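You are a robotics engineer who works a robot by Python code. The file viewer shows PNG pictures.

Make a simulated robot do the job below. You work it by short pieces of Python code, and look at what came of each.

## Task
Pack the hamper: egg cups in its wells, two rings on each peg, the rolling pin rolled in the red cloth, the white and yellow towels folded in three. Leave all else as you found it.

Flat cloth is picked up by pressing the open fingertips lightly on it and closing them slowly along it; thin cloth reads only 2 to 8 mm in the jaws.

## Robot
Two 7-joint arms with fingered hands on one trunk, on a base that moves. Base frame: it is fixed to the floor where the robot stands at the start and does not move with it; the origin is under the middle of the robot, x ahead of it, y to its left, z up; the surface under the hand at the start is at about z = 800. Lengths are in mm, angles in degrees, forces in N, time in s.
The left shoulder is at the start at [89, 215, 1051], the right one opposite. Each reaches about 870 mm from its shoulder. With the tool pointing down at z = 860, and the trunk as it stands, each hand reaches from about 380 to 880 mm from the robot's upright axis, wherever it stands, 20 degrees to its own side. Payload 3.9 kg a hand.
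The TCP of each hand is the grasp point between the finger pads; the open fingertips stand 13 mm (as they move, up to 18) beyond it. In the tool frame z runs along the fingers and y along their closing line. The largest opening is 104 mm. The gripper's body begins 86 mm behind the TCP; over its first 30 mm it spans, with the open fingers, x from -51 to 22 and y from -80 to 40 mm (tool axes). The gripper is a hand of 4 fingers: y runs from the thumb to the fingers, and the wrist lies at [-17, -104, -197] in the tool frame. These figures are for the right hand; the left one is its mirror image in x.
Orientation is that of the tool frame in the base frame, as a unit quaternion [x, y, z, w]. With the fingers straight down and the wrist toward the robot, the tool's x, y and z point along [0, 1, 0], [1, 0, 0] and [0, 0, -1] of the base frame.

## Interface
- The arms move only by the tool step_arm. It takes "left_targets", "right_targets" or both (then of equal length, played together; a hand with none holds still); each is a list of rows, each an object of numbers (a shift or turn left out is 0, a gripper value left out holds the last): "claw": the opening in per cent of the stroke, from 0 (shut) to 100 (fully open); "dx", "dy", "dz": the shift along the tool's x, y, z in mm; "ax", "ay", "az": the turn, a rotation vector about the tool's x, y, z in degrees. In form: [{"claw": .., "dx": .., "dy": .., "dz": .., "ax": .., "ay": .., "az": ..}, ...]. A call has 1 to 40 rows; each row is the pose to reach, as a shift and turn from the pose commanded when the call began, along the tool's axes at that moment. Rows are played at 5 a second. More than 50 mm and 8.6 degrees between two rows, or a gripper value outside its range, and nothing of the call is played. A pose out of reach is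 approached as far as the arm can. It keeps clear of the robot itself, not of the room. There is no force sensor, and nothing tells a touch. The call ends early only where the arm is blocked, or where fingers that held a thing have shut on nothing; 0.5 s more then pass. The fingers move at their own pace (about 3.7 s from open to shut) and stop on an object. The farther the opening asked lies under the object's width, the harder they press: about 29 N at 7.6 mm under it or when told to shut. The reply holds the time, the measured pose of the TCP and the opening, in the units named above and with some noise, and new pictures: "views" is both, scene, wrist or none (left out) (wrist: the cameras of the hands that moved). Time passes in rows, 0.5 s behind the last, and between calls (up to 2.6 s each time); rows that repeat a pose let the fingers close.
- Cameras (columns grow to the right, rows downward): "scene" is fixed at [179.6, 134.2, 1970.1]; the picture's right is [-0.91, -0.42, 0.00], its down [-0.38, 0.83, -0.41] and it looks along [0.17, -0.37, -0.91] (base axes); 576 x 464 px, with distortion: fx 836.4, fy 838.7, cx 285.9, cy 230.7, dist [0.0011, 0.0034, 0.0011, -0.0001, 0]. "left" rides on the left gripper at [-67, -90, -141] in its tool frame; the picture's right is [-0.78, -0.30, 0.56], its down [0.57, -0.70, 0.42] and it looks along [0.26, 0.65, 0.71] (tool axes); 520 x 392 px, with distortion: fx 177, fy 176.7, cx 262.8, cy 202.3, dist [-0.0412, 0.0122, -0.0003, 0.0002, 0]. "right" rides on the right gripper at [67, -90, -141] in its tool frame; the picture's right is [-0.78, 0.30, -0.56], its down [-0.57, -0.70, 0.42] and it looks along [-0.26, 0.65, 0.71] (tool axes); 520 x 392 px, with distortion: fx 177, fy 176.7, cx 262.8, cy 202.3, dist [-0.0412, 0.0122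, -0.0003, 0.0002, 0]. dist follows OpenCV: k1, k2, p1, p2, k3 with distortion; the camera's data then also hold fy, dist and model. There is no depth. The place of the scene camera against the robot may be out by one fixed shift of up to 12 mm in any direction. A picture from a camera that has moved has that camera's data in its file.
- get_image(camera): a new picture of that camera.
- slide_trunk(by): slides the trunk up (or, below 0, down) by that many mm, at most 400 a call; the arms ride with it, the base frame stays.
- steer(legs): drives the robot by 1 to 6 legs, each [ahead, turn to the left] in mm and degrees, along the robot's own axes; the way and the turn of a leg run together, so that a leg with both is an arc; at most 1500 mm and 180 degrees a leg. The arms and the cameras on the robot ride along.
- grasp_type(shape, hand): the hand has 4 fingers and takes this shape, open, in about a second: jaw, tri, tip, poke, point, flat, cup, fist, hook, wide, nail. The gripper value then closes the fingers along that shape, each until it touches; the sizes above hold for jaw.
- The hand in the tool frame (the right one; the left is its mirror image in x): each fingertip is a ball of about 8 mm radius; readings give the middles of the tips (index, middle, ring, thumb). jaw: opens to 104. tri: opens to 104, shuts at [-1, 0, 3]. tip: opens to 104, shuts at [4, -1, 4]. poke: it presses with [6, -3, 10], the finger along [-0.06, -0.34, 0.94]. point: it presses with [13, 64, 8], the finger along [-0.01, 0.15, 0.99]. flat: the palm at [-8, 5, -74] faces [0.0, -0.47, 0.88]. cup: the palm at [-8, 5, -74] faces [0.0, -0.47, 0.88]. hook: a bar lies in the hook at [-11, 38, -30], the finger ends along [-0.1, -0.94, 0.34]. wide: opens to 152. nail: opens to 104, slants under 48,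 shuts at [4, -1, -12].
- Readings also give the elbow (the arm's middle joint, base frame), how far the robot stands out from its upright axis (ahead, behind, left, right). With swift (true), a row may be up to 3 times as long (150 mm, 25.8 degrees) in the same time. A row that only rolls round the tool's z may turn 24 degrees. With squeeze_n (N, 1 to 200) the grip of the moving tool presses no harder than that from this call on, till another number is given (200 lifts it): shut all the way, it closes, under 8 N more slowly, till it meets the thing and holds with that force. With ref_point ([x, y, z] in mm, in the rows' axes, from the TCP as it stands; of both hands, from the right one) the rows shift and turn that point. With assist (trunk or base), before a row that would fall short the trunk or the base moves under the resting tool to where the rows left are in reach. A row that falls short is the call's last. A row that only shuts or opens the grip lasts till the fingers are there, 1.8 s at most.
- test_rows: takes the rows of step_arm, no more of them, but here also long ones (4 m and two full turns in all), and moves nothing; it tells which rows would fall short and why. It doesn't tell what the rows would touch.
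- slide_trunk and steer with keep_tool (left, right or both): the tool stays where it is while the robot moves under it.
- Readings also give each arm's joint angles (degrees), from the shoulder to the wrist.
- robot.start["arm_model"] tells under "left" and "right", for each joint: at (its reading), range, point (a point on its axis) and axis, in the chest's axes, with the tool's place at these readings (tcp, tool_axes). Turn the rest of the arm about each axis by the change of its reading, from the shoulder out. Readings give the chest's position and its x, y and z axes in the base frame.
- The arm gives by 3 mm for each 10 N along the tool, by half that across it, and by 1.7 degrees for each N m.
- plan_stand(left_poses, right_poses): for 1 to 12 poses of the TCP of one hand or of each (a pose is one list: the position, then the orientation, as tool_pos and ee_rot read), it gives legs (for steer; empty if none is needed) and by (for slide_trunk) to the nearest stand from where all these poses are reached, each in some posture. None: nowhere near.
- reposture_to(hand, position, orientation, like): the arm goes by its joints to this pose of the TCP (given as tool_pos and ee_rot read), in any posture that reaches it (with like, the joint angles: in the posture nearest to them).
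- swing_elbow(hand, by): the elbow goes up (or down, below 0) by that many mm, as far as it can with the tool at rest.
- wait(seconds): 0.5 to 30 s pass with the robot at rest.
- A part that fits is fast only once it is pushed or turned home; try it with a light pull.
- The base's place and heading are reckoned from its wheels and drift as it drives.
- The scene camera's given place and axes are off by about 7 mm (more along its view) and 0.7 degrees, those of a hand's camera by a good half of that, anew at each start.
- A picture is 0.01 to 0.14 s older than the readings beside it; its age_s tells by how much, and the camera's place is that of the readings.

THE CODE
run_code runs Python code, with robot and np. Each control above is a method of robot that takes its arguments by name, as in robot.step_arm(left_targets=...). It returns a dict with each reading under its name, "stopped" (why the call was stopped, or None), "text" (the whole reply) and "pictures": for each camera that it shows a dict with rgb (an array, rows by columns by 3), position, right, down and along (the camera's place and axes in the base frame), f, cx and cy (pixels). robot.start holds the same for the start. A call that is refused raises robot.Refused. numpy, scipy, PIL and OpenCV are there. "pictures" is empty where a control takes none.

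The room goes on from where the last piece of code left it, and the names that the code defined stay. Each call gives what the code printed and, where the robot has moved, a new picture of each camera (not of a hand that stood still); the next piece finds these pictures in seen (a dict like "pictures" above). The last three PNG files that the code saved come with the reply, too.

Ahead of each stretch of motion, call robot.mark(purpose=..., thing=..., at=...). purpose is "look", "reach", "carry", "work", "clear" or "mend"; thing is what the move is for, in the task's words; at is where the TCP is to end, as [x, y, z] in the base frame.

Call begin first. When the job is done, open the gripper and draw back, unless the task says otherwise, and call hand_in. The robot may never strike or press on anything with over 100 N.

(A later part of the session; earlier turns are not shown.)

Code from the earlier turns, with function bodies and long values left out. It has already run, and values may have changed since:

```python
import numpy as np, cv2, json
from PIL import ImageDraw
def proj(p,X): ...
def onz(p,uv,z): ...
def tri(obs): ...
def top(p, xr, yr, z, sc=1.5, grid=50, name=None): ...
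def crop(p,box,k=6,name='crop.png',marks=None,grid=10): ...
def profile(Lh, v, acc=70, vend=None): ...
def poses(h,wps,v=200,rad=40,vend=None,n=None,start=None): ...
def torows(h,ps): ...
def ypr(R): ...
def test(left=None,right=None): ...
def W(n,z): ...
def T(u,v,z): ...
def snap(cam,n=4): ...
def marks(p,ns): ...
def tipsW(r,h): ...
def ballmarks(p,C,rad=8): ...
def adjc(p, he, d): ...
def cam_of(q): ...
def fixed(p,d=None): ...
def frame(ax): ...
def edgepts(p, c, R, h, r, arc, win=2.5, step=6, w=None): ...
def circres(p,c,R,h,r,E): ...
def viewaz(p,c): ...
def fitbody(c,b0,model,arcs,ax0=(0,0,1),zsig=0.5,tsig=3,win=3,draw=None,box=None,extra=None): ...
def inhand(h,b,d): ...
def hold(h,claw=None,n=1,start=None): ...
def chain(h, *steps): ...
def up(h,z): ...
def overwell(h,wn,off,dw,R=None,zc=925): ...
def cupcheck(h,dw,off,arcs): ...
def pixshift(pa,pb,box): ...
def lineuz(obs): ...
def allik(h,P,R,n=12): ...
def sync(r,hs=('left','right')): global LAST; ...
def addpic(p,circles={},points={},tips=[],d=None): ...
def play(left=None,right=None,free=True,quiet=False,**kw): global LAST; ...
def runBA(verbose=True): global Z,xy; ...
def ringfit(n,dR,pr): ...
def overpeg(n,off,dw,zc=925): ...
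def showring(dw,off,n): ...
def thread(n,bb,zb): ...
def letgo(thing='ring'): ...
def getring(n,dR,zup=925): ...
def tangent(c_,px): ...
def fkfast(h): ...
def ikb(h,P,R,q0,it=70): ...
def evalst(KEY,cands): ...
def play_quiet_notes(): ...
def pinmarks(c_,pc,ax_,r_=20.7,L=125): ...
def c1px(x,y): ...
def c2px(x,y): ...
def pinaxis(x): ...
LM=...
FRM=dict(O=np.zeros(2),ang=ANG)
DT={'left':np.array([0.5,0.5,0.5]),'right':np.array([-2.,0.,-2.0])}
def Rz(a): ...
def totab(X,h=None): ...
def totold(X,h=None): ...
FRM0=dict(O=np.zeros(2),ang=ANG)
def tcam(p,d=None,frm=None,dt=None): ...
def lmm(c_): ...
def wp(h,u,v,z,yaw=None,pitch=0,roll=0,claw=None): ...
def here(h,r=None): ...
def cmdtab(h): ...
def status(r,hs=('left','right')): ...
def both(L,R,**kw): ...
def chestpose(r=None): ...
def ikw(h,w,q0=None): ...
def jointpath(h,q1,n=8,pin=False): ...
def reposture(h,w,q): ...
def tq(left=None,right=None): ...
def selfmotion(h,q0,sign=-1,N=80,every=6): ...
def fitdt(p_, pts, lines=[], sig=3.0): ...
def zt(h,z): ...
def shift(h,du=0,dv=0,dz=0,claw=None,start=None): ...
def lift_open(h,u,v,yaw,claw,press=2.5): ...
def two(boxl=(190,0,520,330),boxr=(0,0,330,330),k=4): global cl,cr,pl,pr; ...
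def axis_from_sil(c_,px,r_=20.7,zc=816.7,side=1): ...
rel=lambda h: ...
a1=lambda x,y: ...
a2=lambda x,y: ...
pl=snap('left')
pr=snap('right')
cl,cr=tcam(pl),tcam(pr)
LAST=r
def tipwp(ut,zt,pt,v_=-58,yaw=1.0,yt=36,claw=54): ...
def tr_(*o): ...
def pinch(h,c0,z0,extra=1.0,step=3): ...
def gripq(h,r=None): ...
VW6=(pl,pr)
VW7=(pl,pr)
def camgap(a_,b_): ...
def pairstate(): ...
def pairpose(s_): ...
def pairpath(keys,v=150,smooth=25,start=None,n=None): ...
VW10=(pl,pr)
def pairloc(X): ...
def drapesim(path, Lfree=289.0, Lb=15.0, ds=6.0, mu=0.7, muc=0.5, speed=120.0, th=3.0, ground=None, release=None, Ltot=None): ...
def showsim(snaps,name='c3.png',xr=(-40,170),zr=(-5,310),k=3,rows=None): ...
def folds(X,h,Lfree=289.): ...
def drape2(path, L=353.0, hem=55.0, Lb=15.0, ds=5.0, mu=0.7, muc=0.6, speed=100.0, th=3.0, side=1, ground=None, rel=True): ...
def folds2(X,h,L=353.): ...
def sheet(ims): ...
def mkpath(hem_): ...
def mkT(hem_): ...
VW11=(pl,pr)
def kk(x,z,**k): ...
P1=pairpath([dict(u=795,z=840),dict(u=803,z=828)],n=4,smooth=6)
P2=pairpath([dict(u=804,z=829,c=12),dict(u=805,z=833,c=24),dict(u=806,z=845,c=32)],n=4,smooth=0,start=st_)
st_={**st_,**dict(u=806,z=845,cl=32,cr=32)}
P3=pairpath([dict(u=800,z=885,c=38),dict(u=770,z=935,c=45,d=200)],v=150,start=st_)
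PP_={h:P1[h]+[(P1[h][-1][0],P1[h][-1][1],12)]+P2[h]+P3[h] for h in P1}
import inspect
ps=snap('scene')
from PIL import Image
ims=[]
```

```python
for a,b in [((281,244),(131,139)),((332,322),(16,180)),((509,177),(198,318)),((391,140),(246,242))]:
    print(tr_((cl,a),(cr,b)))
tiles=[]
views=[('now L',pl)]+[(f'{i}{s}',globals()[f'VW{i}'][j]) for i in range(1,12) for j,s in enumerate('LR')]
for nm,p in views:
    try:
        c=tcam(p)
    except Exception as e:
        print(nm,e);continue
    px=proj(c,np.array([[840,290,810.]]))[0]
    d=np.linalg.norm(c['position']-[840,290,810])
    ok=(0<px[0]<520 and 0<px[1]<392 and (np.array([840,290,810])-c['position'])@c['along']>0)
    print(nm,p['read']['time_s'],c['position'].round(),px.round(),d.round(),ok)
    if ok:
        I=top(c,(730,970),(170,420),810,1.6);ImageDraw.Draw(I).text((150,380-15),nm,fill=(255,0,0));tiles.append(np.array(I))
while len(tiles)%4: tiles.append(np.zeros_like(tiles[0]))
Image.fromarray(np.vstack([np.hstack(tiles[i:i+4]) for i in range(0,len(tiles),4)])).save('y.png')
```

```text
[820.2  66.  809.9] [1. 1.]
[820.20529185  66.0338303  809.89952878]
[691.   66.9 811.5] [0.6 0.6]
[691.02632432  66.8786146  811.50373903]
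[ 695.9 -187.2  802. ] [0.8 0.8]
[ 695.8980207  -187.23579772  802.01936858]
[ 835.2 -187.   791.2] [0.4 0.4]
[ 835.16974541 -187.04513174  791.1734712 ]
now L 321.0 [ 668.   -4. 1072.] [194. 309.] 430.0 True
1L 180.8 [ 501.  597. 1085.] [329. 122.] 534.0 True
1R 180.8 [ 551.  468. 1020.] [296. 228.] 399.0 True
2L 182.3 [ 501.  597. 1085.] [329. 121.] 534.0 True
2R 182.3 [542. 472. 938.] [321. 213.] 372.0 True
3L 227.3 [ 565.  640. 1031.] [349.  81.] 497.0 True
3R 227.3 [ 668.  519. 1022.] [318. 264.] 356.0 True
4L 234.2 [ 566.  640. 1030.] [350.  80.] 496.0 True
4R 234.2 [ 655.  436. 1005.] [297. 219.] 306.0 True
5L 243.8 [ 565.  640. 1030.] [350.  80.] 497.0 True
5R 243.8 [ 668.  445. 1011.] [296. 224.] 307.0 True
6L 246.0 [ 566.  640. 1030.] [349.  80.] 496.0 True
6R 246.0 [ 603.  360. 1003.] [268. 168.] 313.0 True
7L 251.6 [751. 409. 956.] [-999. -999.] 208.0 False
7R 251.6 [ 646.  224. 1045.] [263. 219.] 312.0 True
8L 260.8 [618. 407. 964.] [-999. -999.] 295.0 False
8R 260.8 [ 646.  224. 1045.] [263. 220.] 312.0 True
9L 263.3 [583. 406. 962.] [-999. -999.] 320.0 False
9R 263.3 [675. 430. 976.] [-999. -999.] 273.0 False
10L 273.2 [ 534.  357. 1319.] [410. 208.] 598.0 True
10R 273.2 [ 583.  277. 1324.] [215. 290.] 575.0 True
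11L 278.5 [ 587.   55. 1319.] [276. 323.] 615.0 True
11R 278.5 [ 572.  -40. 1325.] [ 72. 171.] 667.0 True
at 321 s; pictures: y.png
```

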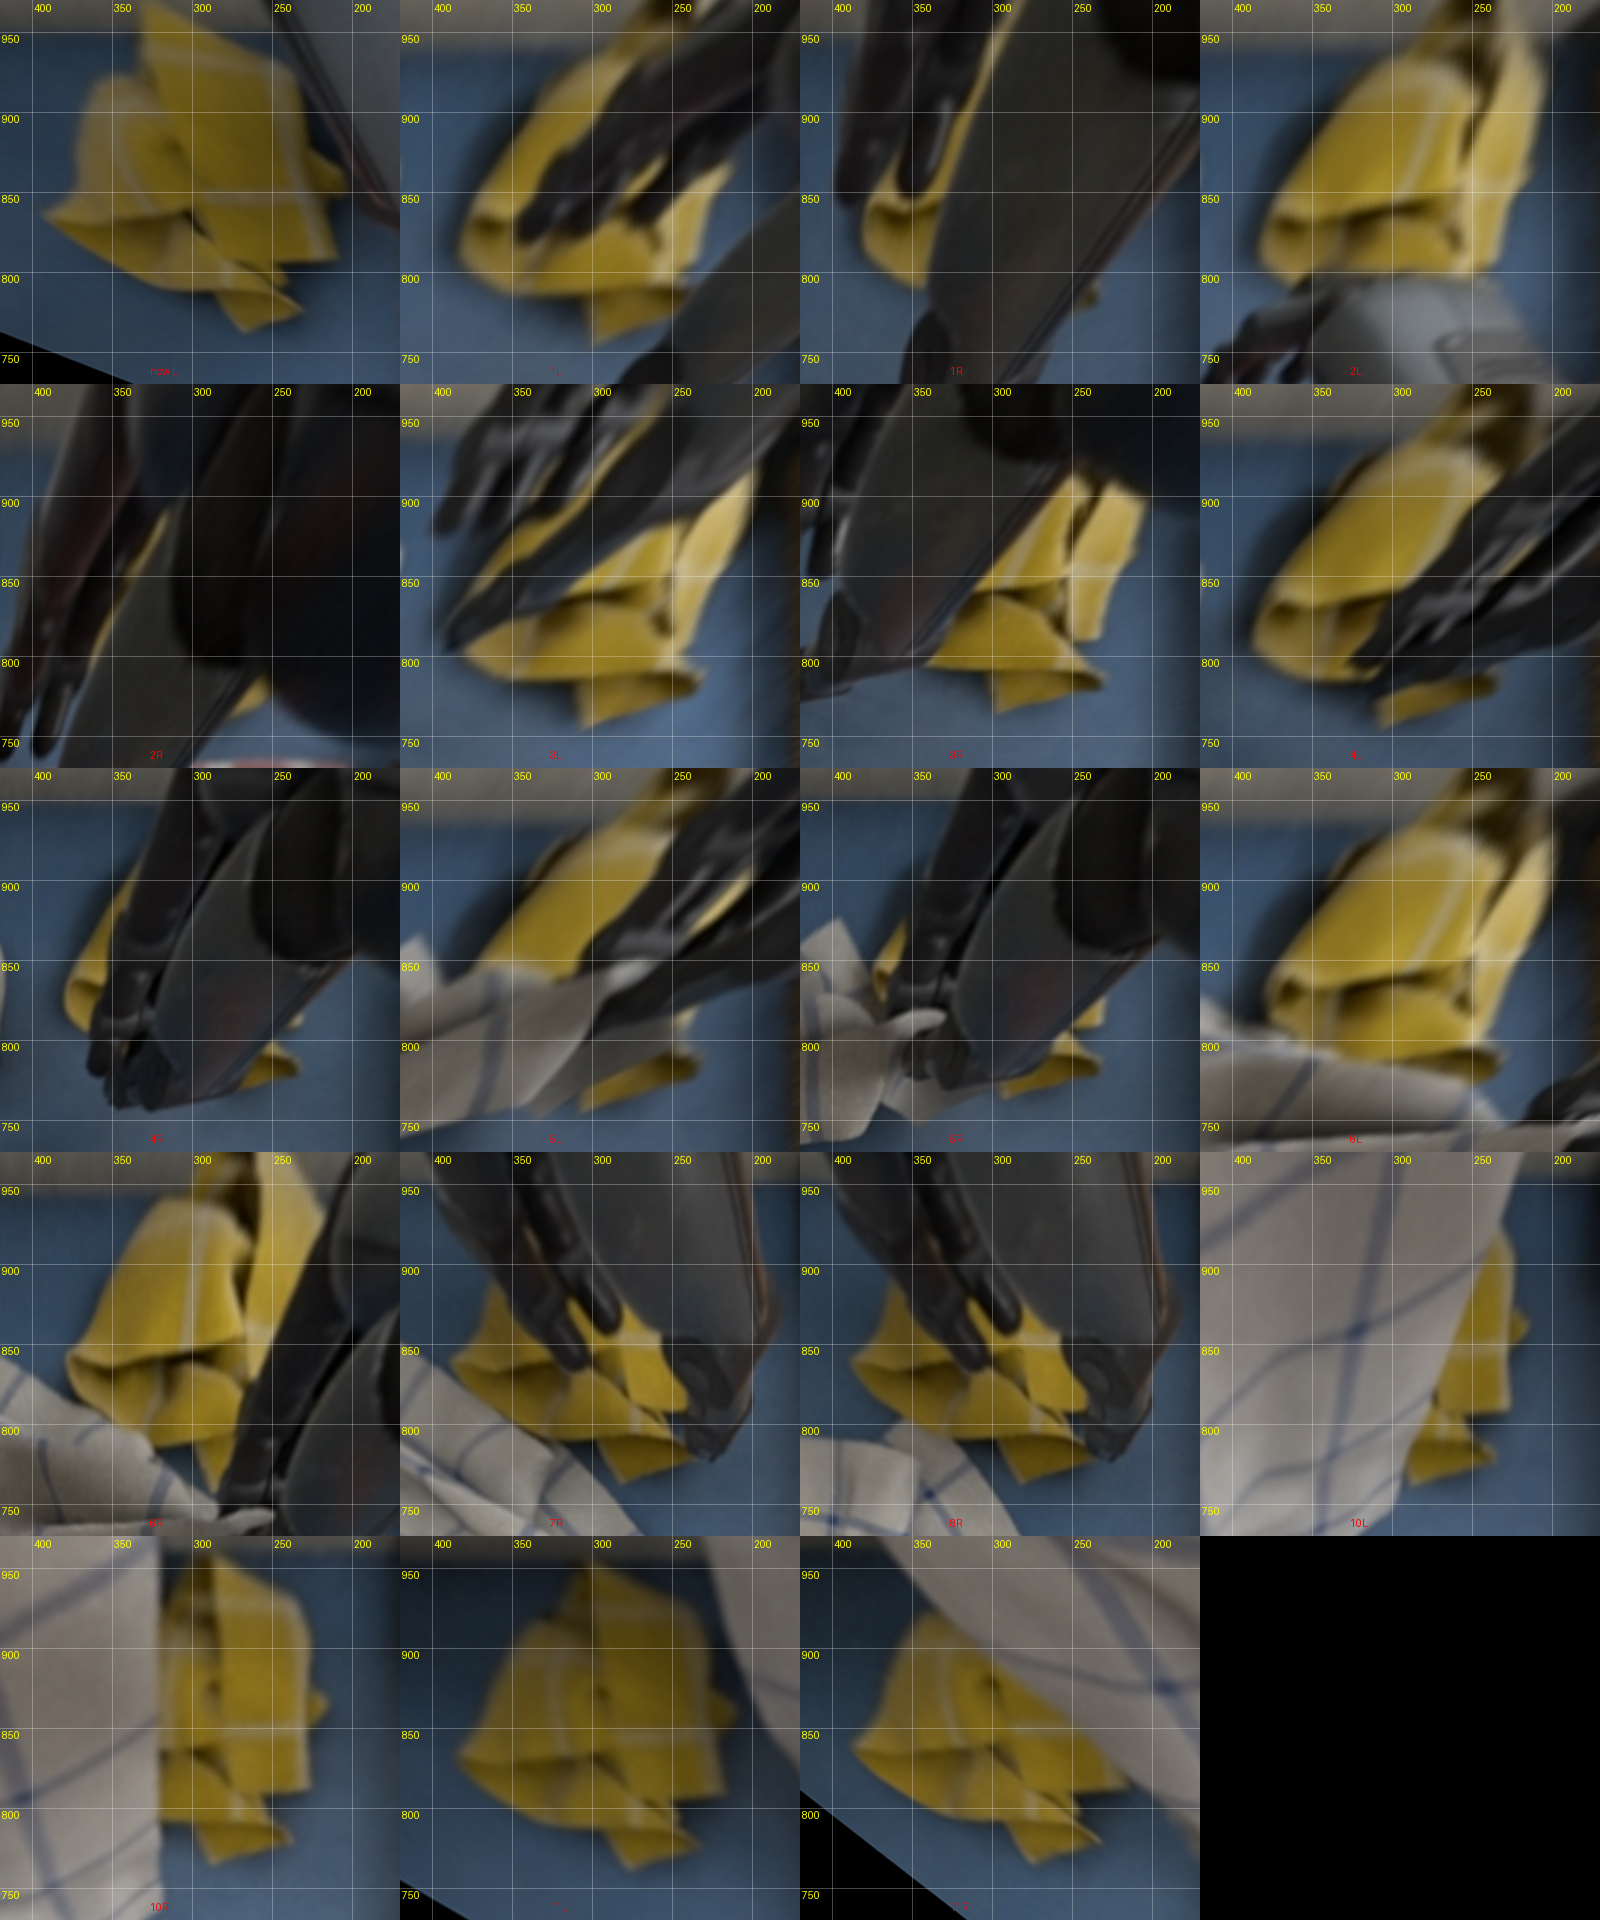

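```python
print(onz(cl,np.array([(281,244),(332,322),(509,177),(391,140)]),806).round(1))
print(onz(cr,np.array([(131,139),(16,180),(198,318),(246,242)]),806).round(1))
print(ikw('right',wp('right',680,-240,932,-20)))
print(LAST['text'])
```

```text
[[ 821.3   66.9  806. ]
 [ 690.9   68.4  806. ]
 [ 696.2 -184.6  806. ]
 [ 826.8 -177.5  806. ]]
[[ 823.6   68.9  806. ]
 [ 692.1   70.5  806. ]
 [ 694.7 -186.1  806. ]
 [ 826.  -183.   806. ]]
(array([ 52.,  83., -54., 121.,  55., -68.,  68.]), np.float64(35.0), array([ 265., -377., 1128.]))
time_s: 321.0
left_tool_pos: [718.9, -278.4, 934.8]
left_ee_rot: [0.885, 0.466, -0.001, 0.002]
left_opening: 45.6
left_shape: jaw
left_fingertips: [[-10.1, 30.7, 4.2], [11.3, 31.5, 3.7], [31.9, 31.5, 0.9], [-0.2, -32.7, 3.2]]
left_joint angles: [70.1, 42.3, -64.3, 103.5, 45.4, -82.5, 74.1]
left_elbow: [667.1, 142.1, 1079.0]
right_tool_pos: [637.7, -464.7, 939.0]
right_ee_rot: [0.791, 0.612, 0.002, 0.002]
right_opening: 45.2
right_shape: jaw
right_fingertips: [[10.0, 31.0, 4.3], [-10.8, 30.9, 4.3], [-33.0, 30.8, 1.8], [-0.1, -33.0, 2.7]]
right_joint angles: [74.0, 68.6, -72.1, 102.4, 70.9, -52.7, 37.5]
right_elbow: [179.1, -455.1, 1145.0]
left joints allow a turn about the tool's z of: [130.0, -110.0]
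right joints allow a turn about the tool's z of: [60.0, -90.0]
trunk travel left (down, up): [-567.0, 373.0]
robot x, y, heading: [186.5, 68.3, -34.6]
stands out: [740.0, 240.0, 400.0, 500.0]
chest position: [187.5, 63.0, 1114.1]
chest axes: [[0.8238, -0.5669, 0.0], [0.5669, 0.8238, 0.0], [0.0, 0.0, 1.0]]
at 321 s; pictures: none, as the robot has not moved
```

```python
w=wp('right',680,-240,935,-20,claw=45)
robot.mark(purpose='reach',thing='yellow towel',at=totold([794,193,935],'right').tolist())
r=play(right=poses('right',[w],v=200))
r=robot.steer(legs=[[0,40]]);sync(r)
print(r['robot x, y, heading'])
two((130,0,460,330),(30,30,360,360),3)
VW12=(pl,pr)
```

```text
right t 322.5 uvz [ 679.8 -240.6  934.5] ypr [-20.1   0.4   0.1] err [-0.2 -0.6 -0.5] rot 0.4 open 45.2 q [68, 88, -73, 122, 57, -62, 72] elbow [265, -375, 1169]
left t 324.9 uvz [687.1 456.  931.3] ypr [29.2 -0.  -0.2] err [0. 0. 0.] rot 0.0 open 45.6 q [70, 42, -64, 104, 45, -82, 74] elbow [286, 601, 1078]
right t 324.9 uvz [796.1 181.6 934.2] ypr [18.9  0.3  0. ] err [0. 0. 0.] rot 0.0 open 45.2 q [68, 88, -73, 122, 57, -62, 72] elbow [559, -186, 1169]
[187.9, 63.8, 4.3]
at 325 s; pictures: scene, right, left, c1.png, c2.png
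```

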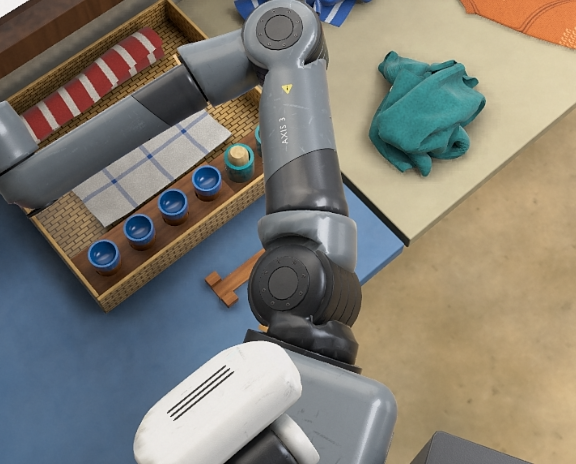

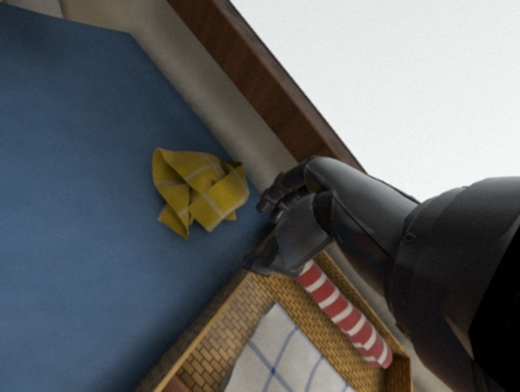

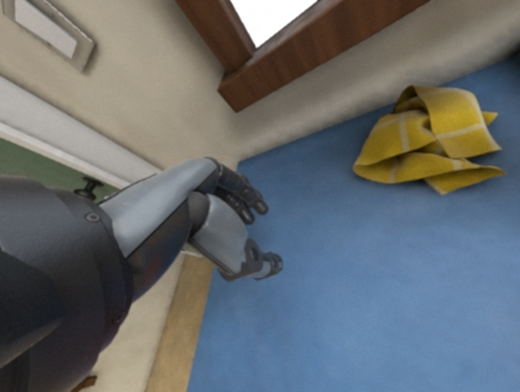

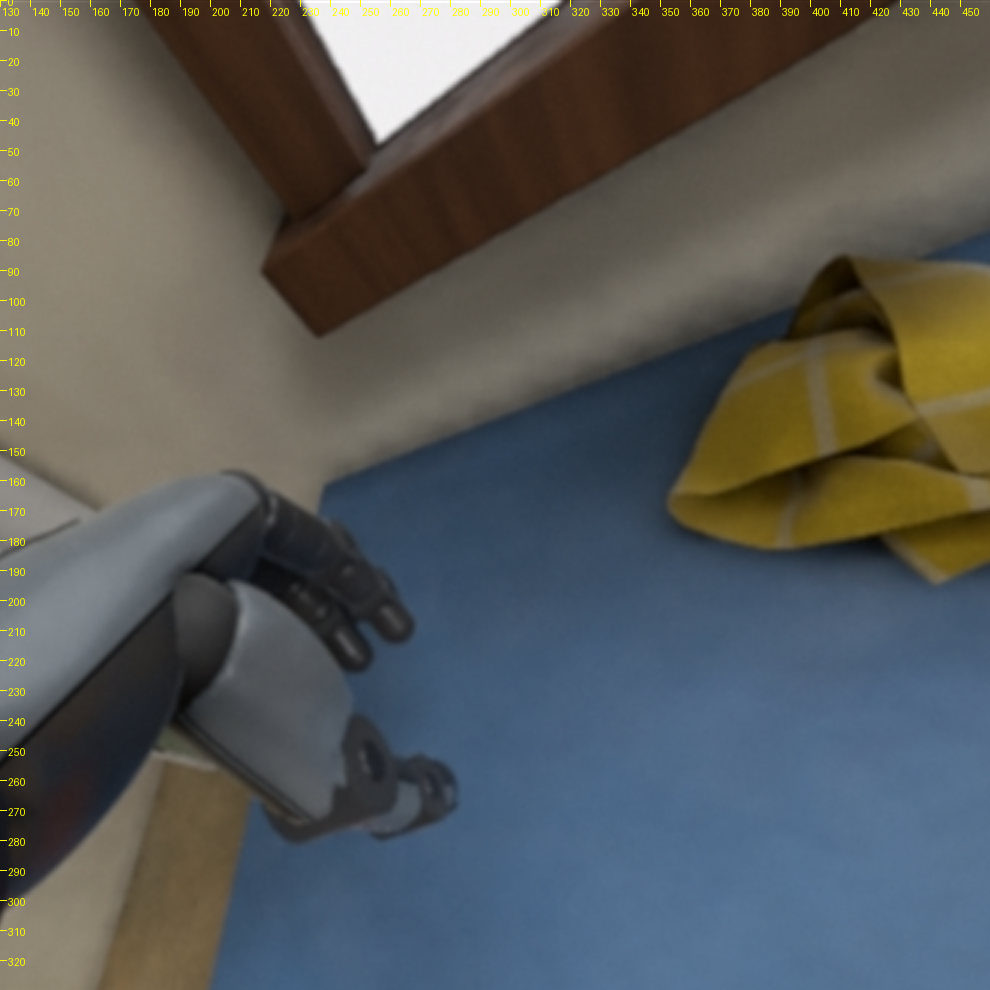

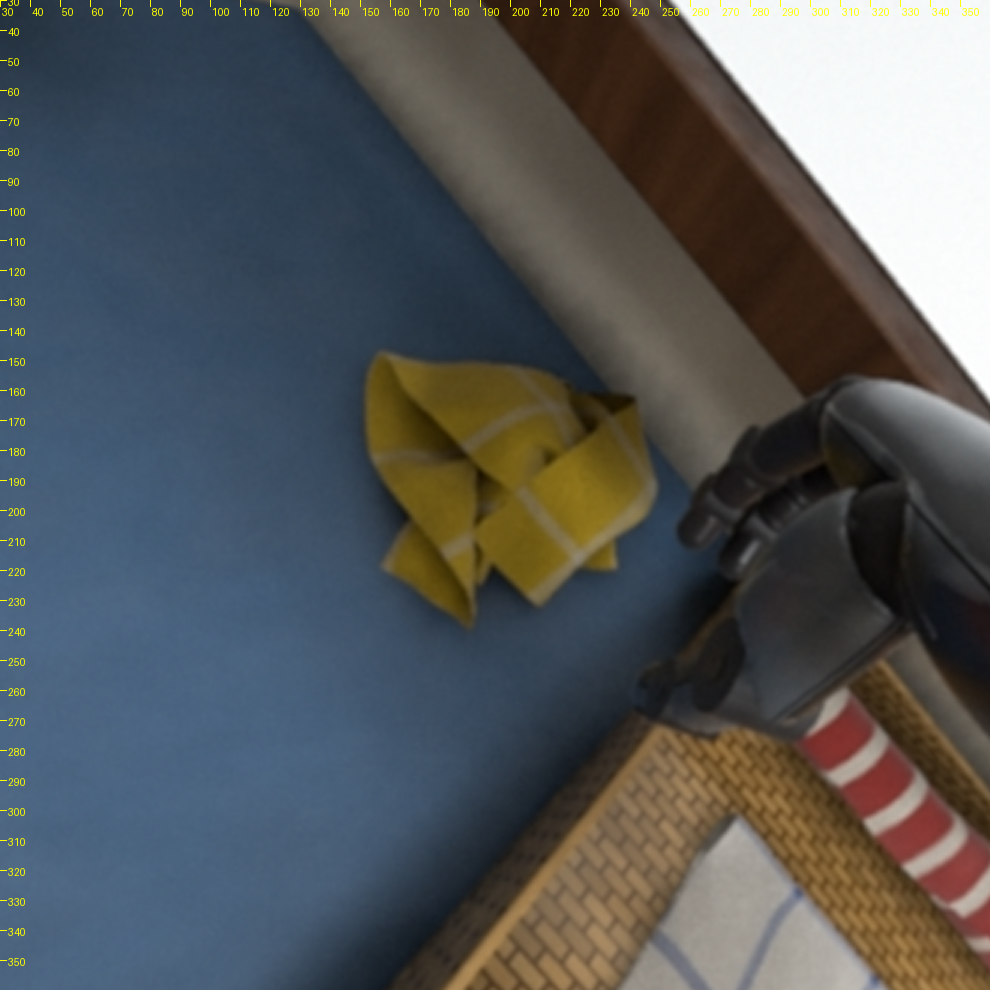

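```python
pl=snap('left',12);pr=snap('right',12);pl['frm']=dict(FRM);pr['frm']=dict(FRM);cl,cr=tcam(pl),tcam(pr);VW12=(pl,pr)
def enh(p,box,k,name,g=1.6):
    q=dict(p);a=p['rgb'].astype(np.float32);b=cv2.GaussianBlur(a,(0,0),1.2);a=np.clip((a+1.2*(a-b))*g,0,255);q['rgb']=a.astype(np.uint8);crop(q,box,k,name)
enh(pl,(345,75,515,205),7,'c1.png',1.3);enh(pr,(140,135,260,250),9,'c2.png',1.6)
```

```text
at 325 s; pictures: c1.png, c2.png
```

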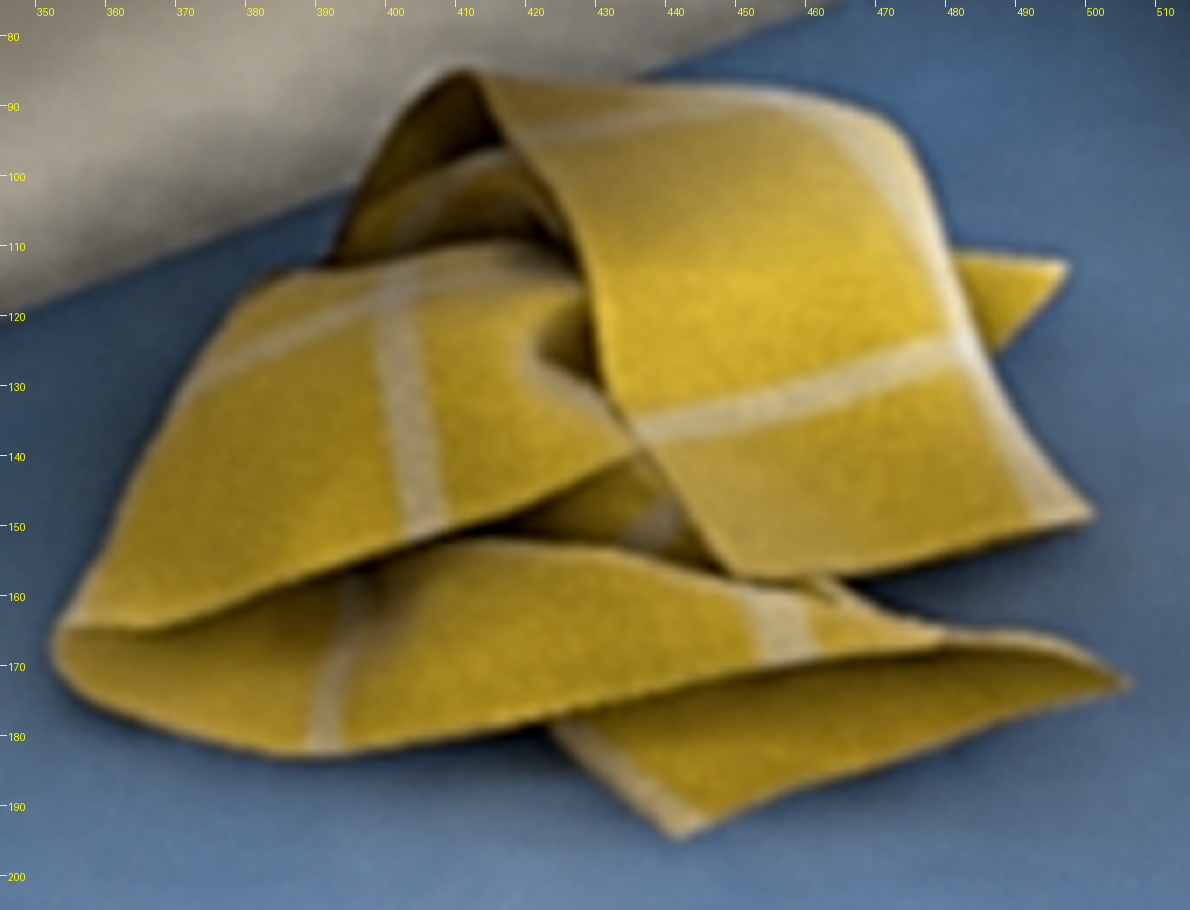

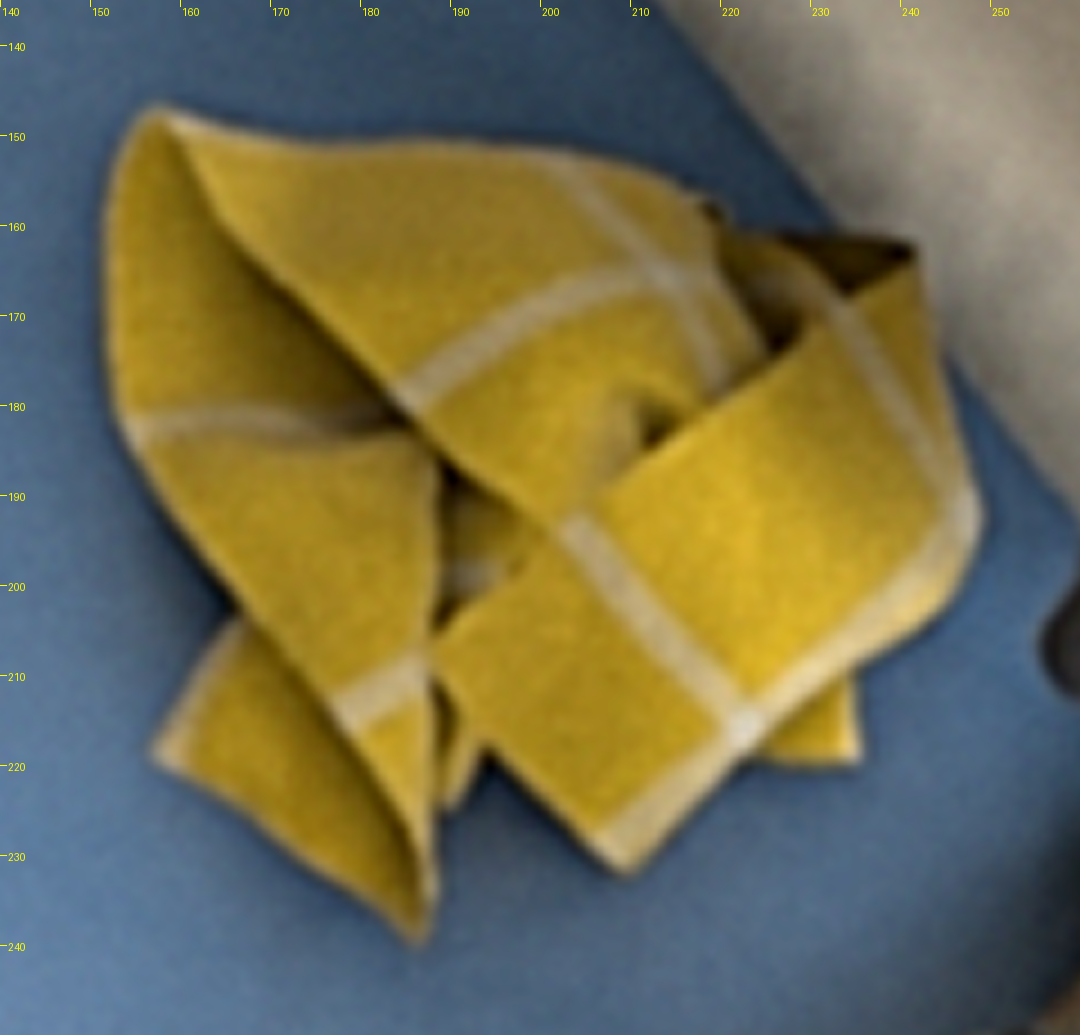

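```python
Y={}
for nm,a,b in [('A',(449,157),(188,207)),('S1',(435,138),(203,193)),('S2',(419,95),(233,168)),('arch',(411,85),(242,162)),('X1',(481,124),(222.5,215.5)),('X2',(459,90),(247,191)),('F',(501,149),(209.5,232)),('Fs',(496,149.5),(207.5,230)),('P',(497.5,113),(235.5,219)),('N1',(506,172.5),(186,239.5)),('N0',(442,194),(157,218.5)),('N2',(391,182.5),(154,183.5)),('N3',(457,169),(178,215)),('N3b',(455,159),(187,209.5)),('N4',(352,167),(157,147)),('N5',(406,151.5),(185,179.5)),('X3',(401,116),(213,166)),('G',(463,158),(190,224))]:
    print(nm,end=' ');Y[nm]=tr_((cl,a),(cr,b))
for a,b in [('A','S1'),('S1','S2'),('A','Fs'),('S1','X1'),('X1','X2'),('N2','N3'),('N5','X3'),('X1','Fs')]: print(a,b,np.linalg.norm(Y[a]-Y[b]).round(1))
for k in('TB','BLt','FLt'): print(k,proj(cl,LM[k][None]).round(1),proj(cr,LM[k][None]).round(1))
```

```text
A [811.2 269.  812. ] [0.3 0.3]
S1 [844.3 274.8 816.1] [1.2 1.2]
S2 [905.9 279.6 843.7] [2.6 2.6]
arch [935.3 282.1 842.1] [2.9 2.9]
X1 [855.  226.6 803.3] [0.5 0.5]
X2 [916.5 233.4 819.5] [4.2 4.2]
F [821.7 218.1 789.7] [0.9 0.9]
Fs [820.4 222.9 792.4] [0.5 0.5]
P [873.9 206.4 795.7] [1.6 1.6]
N1 [780.6 231.2 803.2] [0. 0.]
N0 [771.8 282.8 791.1] [0.5 0.5]
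N2 [800.7 332.7 794.7] [0.6 0.6]
N3 [791.9 266.8 811.2] [0. 0.]
N3b [805.7 265.7 814.3] [1. 1.]
N4 [835.3 380.4 811. ] [1.9 1.9]
N5 [834.2 308.5 816.5] [1.4 1.4]
X3 [885.  303.5 833.4] [0. 0.]
G [809.8 250.3 794.6] [5.9 5.9]
A S1 33.8
S1 S2 67.6
A Fs 50.9
S1 X1 51.0
X1 X2 64.0
N2 N3 68.5
N5 X3 53.8
X1 Fs 36.5
TB [[236.4 162.5]] [[123.5  31.5]]
BLt [[613.9 -29.5]] [[294.1 213.5]]
FLt [[-999. -999.]] [[-999. -999.]]
at 325 s; pictures: none, as the robot has not moved
```

```python
print(onz(cr,np.array([(190,224.5),(186,239.5),(157,218.5),(209.5,232),(194,218)]),796).round(1))
def bright(c,g=1.5):
    q=dict(c);a=c['rgb'].astype(np.float32);b=cv2.GaussianBlur(a,(0,0),1.2);q['rgb']=np.clip((a+1.0*(a-b))*g,0,255).astype(np.uint8);return q
cs_=[tcam(p) for p in (VW12[1],VW12[0],VW7[1],VW10[1])]
T=[np.array(top(bright(c),(750,850),(200,310),803,5.5,grid=10)) for c in cs_]
Image.fromarray(np.vstack([np.hstack(T[:2]),np.hstack(T[2:])])).save('y.png')
for z in (860,812): print(ikw('right',wp('right',783,244,z,-13)))
print(ikw('right',wp('right',700,330,1200,10)))
print(ikw('left',wp('left',640,540,950,20)))
```

```text
[[802.8 246.9 796. ]
 [783.  231.7 796. ]
 [770.8 281.8 796. ]
 [819.7 218.2 796. ]
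 [814.8 251.9 796. ]]
(array([ 60.,  60., -68., 110.,  42., -92., 105.]), np.float64(23.0), array([ 604.,  -91., 1076.]))
(array([ 50.,  54., -63., 106.,  33., -91., 103.]), np.float64(24.0), array([ 591.,  -87., 1024.]))
(array([114.,  62., -75., 103.,  86., -96.,  82.]), np.float64(19.0), array([ 575.,  -39., 1290.]))
(array([ 69.,  62., -63., 112.,  57., -70.,  60.]), np.float64(45.0), array([ 207.,  646., 1116.]))
at 325 s; pictures: y.png
```

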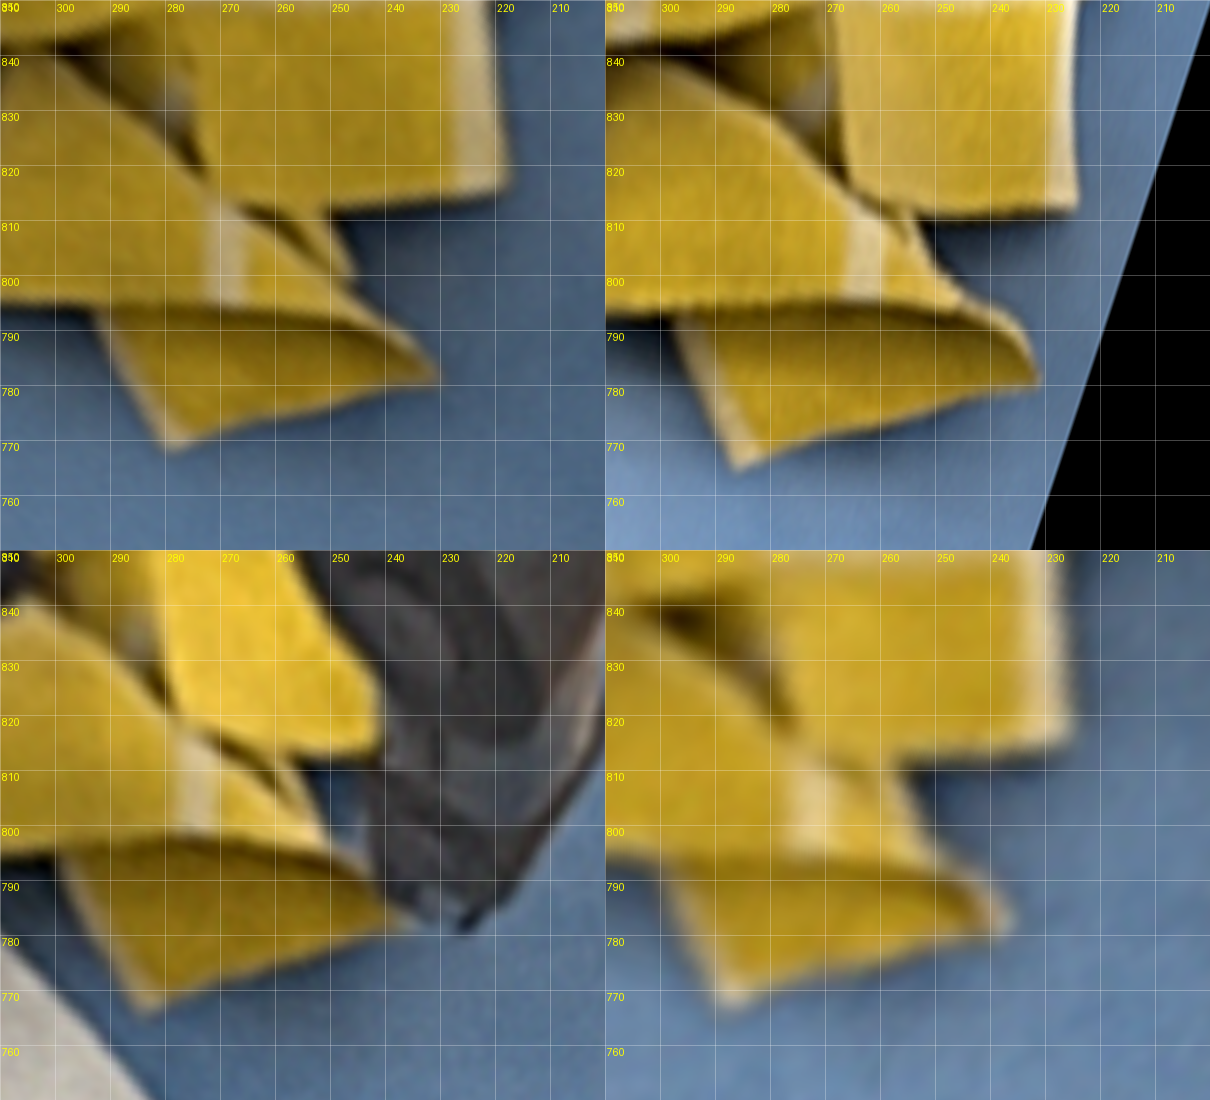

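```python
R_=poses('right',[wp('right',782,232,880,-18,claw=32),wp('right',780,240,836,-25,claw=30)],v=150)
L_=poses('left',[wp('left',630,500,1000,-5,claw=45)],v=150)
print(ikw('right',R_[-1]),ikw('left',L_[-1]),len(R_),len(L_))
print(min(camgap(L_[min(i,len(L_)-1)],R_[i])[0] for i in range(len(R_))))
t=tq(L_,R_);print(t)
if 'short' not in t or 'no row' in t.lower():
    robot.mark(purpose='reach',thing='corner of the yellow towel',at=totold([780,240,812],'right').tolist())
    r=play(left=L_,right=R_)
    pl=snap('left',8);pr=snap('right',8);pl['frm']=dict(FRM);pr['frm']=dict(FRM);cl,cr=tcam(pl),tcam(pr);VW13=(pl,pr)
    enh(pl,(290,70,440,190),7,'c1.png',1.2);enh(pr,(170,150,320,310),7,'c2.png',1.5)
```

```text
(array([ 60.,  56., -71., 106.,  43., -97., 116.]), np.float64(18.0), array([ 607.,  -73., 1065.])) (array([ 72.,  65., -57., 113.,  75., -65.,  33.]), np.float64(46.0), array([ 200.,  648., 1136.])) 10 8
152.0
every row is in reach
left t 327.3 uvz [ 629.9  500.8 1000.2] ypr [-4.9  0.1 -0.2] err [-0.1  0.8  0.2] rot 0.3 open 45.6 q [66, 61, -50, 113, 72, -70, 32] elbow [206, 646, 1110]
right t 327.3 uvz [780.  240.7 835.8] ypr [-24.8   0.1  -0.1] err [ 0.   0.7 -0.2] rot 0.3 open 32.0 q [67, 59, -79, 107, 48, -94, 120] elbow [611, -70, 1094]
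at 327 s; pictures: scene, right, left, c1.png, c2.png
```

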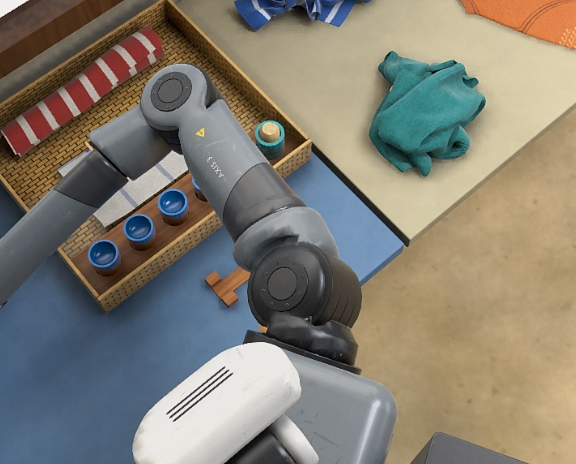

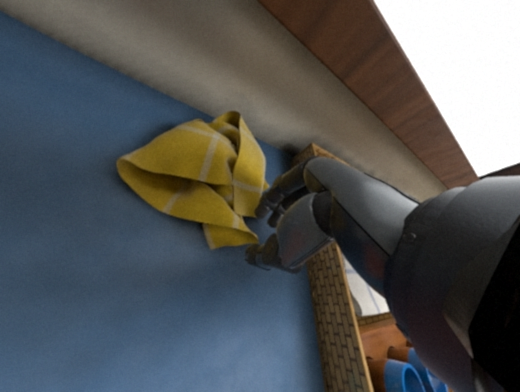

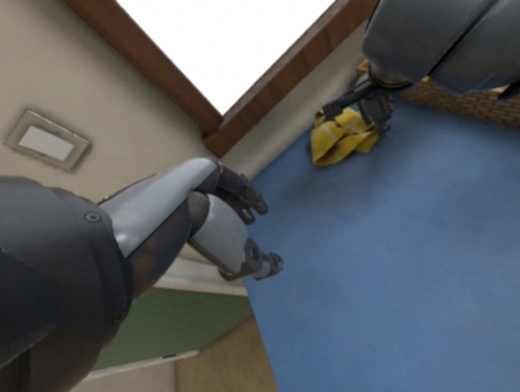

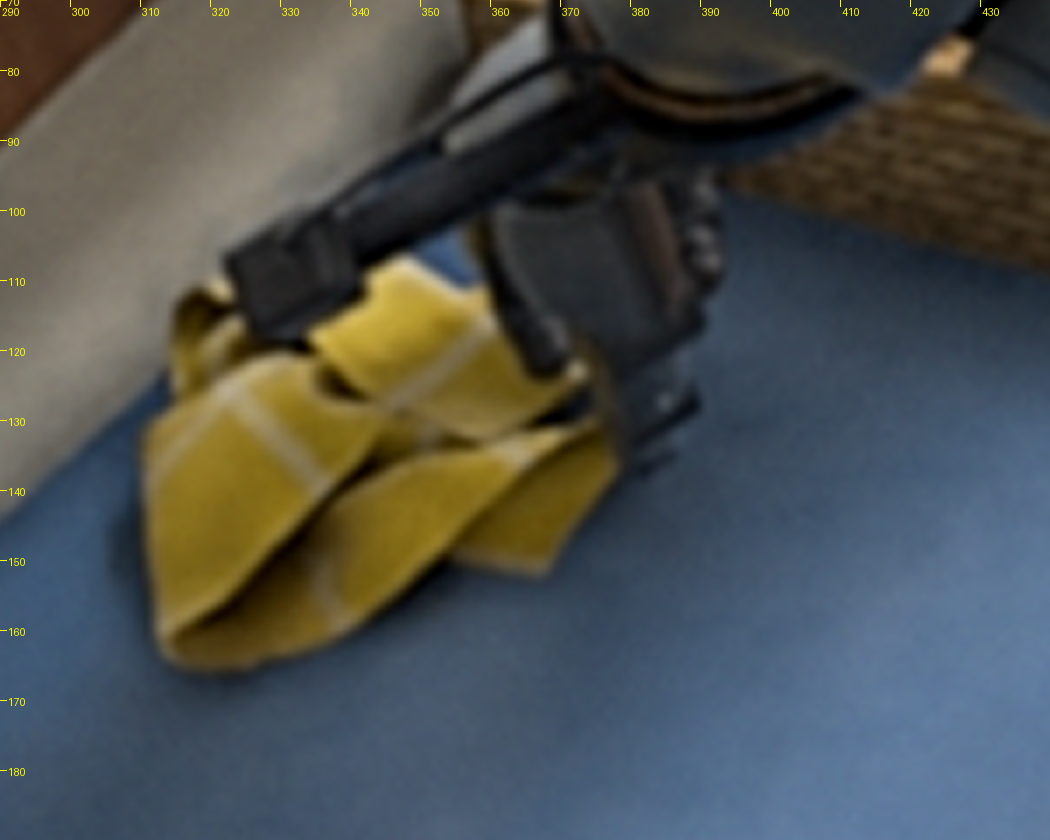

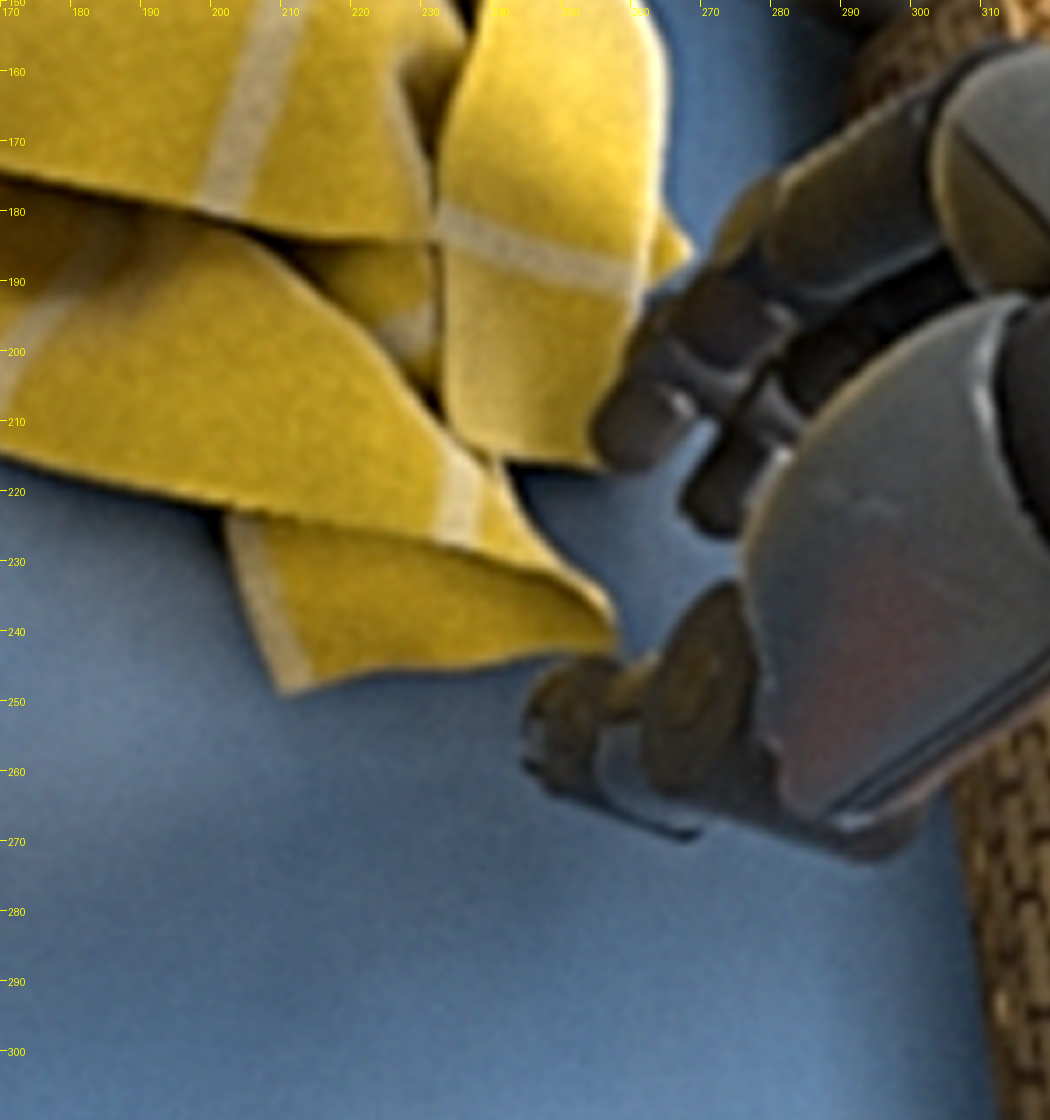

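```python
cr0=tcam(VW12[1]);cl0=tcam(VW12[0])
for nm,a,b,c in [('N1',(258,241.5),(186,239.5),(506,172.5)),('N0',(211,249.5),(157,218.5),(442,194)),('N3',(235.5,228),(178,215),(457,169)),('A',(234.5,212),(188,207),(449,157)),('S1',(232,181.5),(203,193),(435,138)),('P',(269,186),(235.5,219),(497.5,113))]:
    print(nm,end=' ');tr_((cr,a),(cr0,b));print('   ',end='');tr_((cr,a),(cr0,b),(cl0,c))
p,R=here('right');ft=np.array(LAST['right_fingertips']);W=p+ft@R.T;print(W.round(1),proj(cr,W).round(1))
I=top(bright(cr,1.3),(745,835),(205,300),804,9,grid=10);d=ImageDraw.Draw(I)
for X in W:
    x,y=(300-X[1])*9,(835-X[0])*9;d.ellipse([x-72,y-72,x+72,y+72],outline=(255,0,0))
I.save('y.png')
```

```text
N1 [777.8 230.5 812.6] [0.4 0.4]
   [778.3 231.2 809.7] [2.3 0.5 2.7]
N0 [767.8 280.1 802.6] [1. 1.]
   [768.8 281.5 798.1] [2.7 1.4 2.9]
N3 [786.  264.  824.1] [0.8 0.8]
   [787.4 265.7 820.1] [3.3 1.2 3.9]
A [803.8 266.  825.1] [1.5 1.5]
   [805.5 267.7 821. ] [3.6 1.8 4. ]
S1 [837.1 272.  828.8] [0.7 0.7]
   [839.  273.4 824.2] [3.2 1.5 3.9]
P [863.5 206.9 811.1] [1.5 1.5]
   [865.2 207.7 807.1] [3.2 2.5 4.3]
[[804.5 238.8 832.4]
 [797.1 221.2 831.3]
 [788.2 201.8 834.8]
 [756.6 250.6 832.4]] [[260.4 212.5]
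 [273.1 221.8]
 [289.  230.9]
 [251.9 256.3]]
at 327 s; pictures: y.png
```

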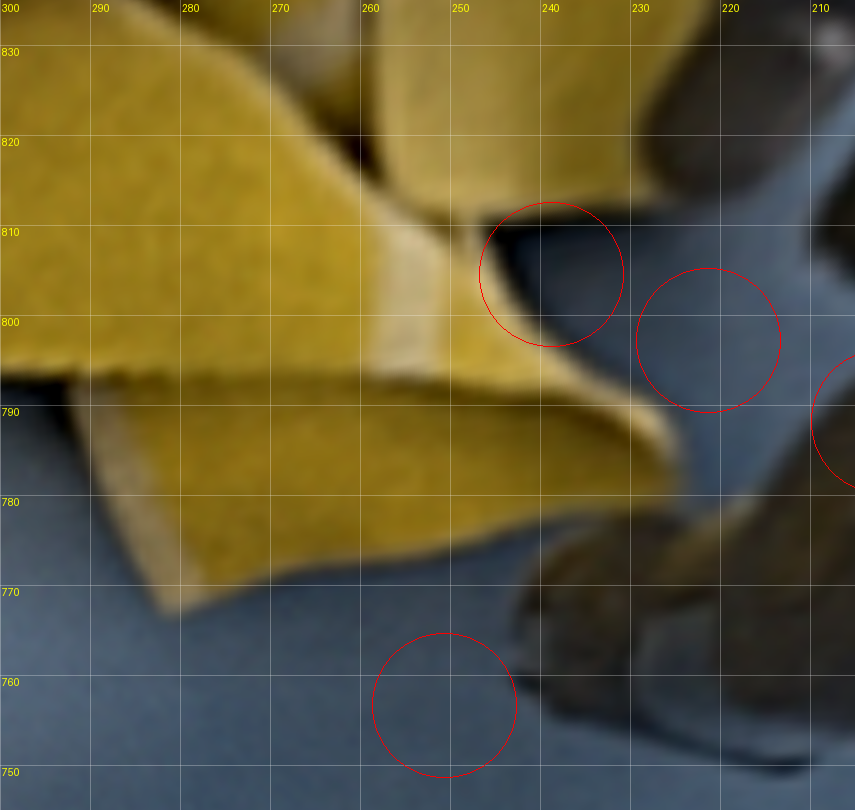

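```python
robot.mark(purpose='reach',thing='corner of the yellow towel',at=totold([779,251,815],'right').tolist())
R_=poses('right',[wp('right',775,243,827,-25,claw=30),wp('right',775,244,815,-25,claw=30)],v=80)
cs=[26,22,18,14,10,6,2,0,0,0]
for i,c in enumerate(cs):
    f=min(1,(i+1)/6);R_.append(wp('right',775+4*f,244+7*f,815,-25,claw=float(c)))
try:
    r=play(right=R_,free=False,squeeze_n=200)
except Exception as e: print('EXC',e)
gripq('right')
pr=snap('right',8);pr['frm']=dict(FRM);cr=tcam(pr);enh(pr,(170,150,320,310),7,'c2.png',1.5)
```

```text
right t 330.8 uvz [779.4 251.5 814.6] ypr [-24.7  -0.   -0.1] err [ 0.4  0.5 -0.4] rot 0.3 open 2.7 q [66, 56, -80, 104, 46, -92, 121] elbow [612, -59, 1081]
right tips [[6.3, 8.1, 2.1], [-11.0, 6.4, 1.7], [-30.0, 3.2, 1.6], [-1.5, 1.7, -1.4]] thumb gaps [10.7 11. ]
at 331 s; pictures: scene, right, c2.png
```

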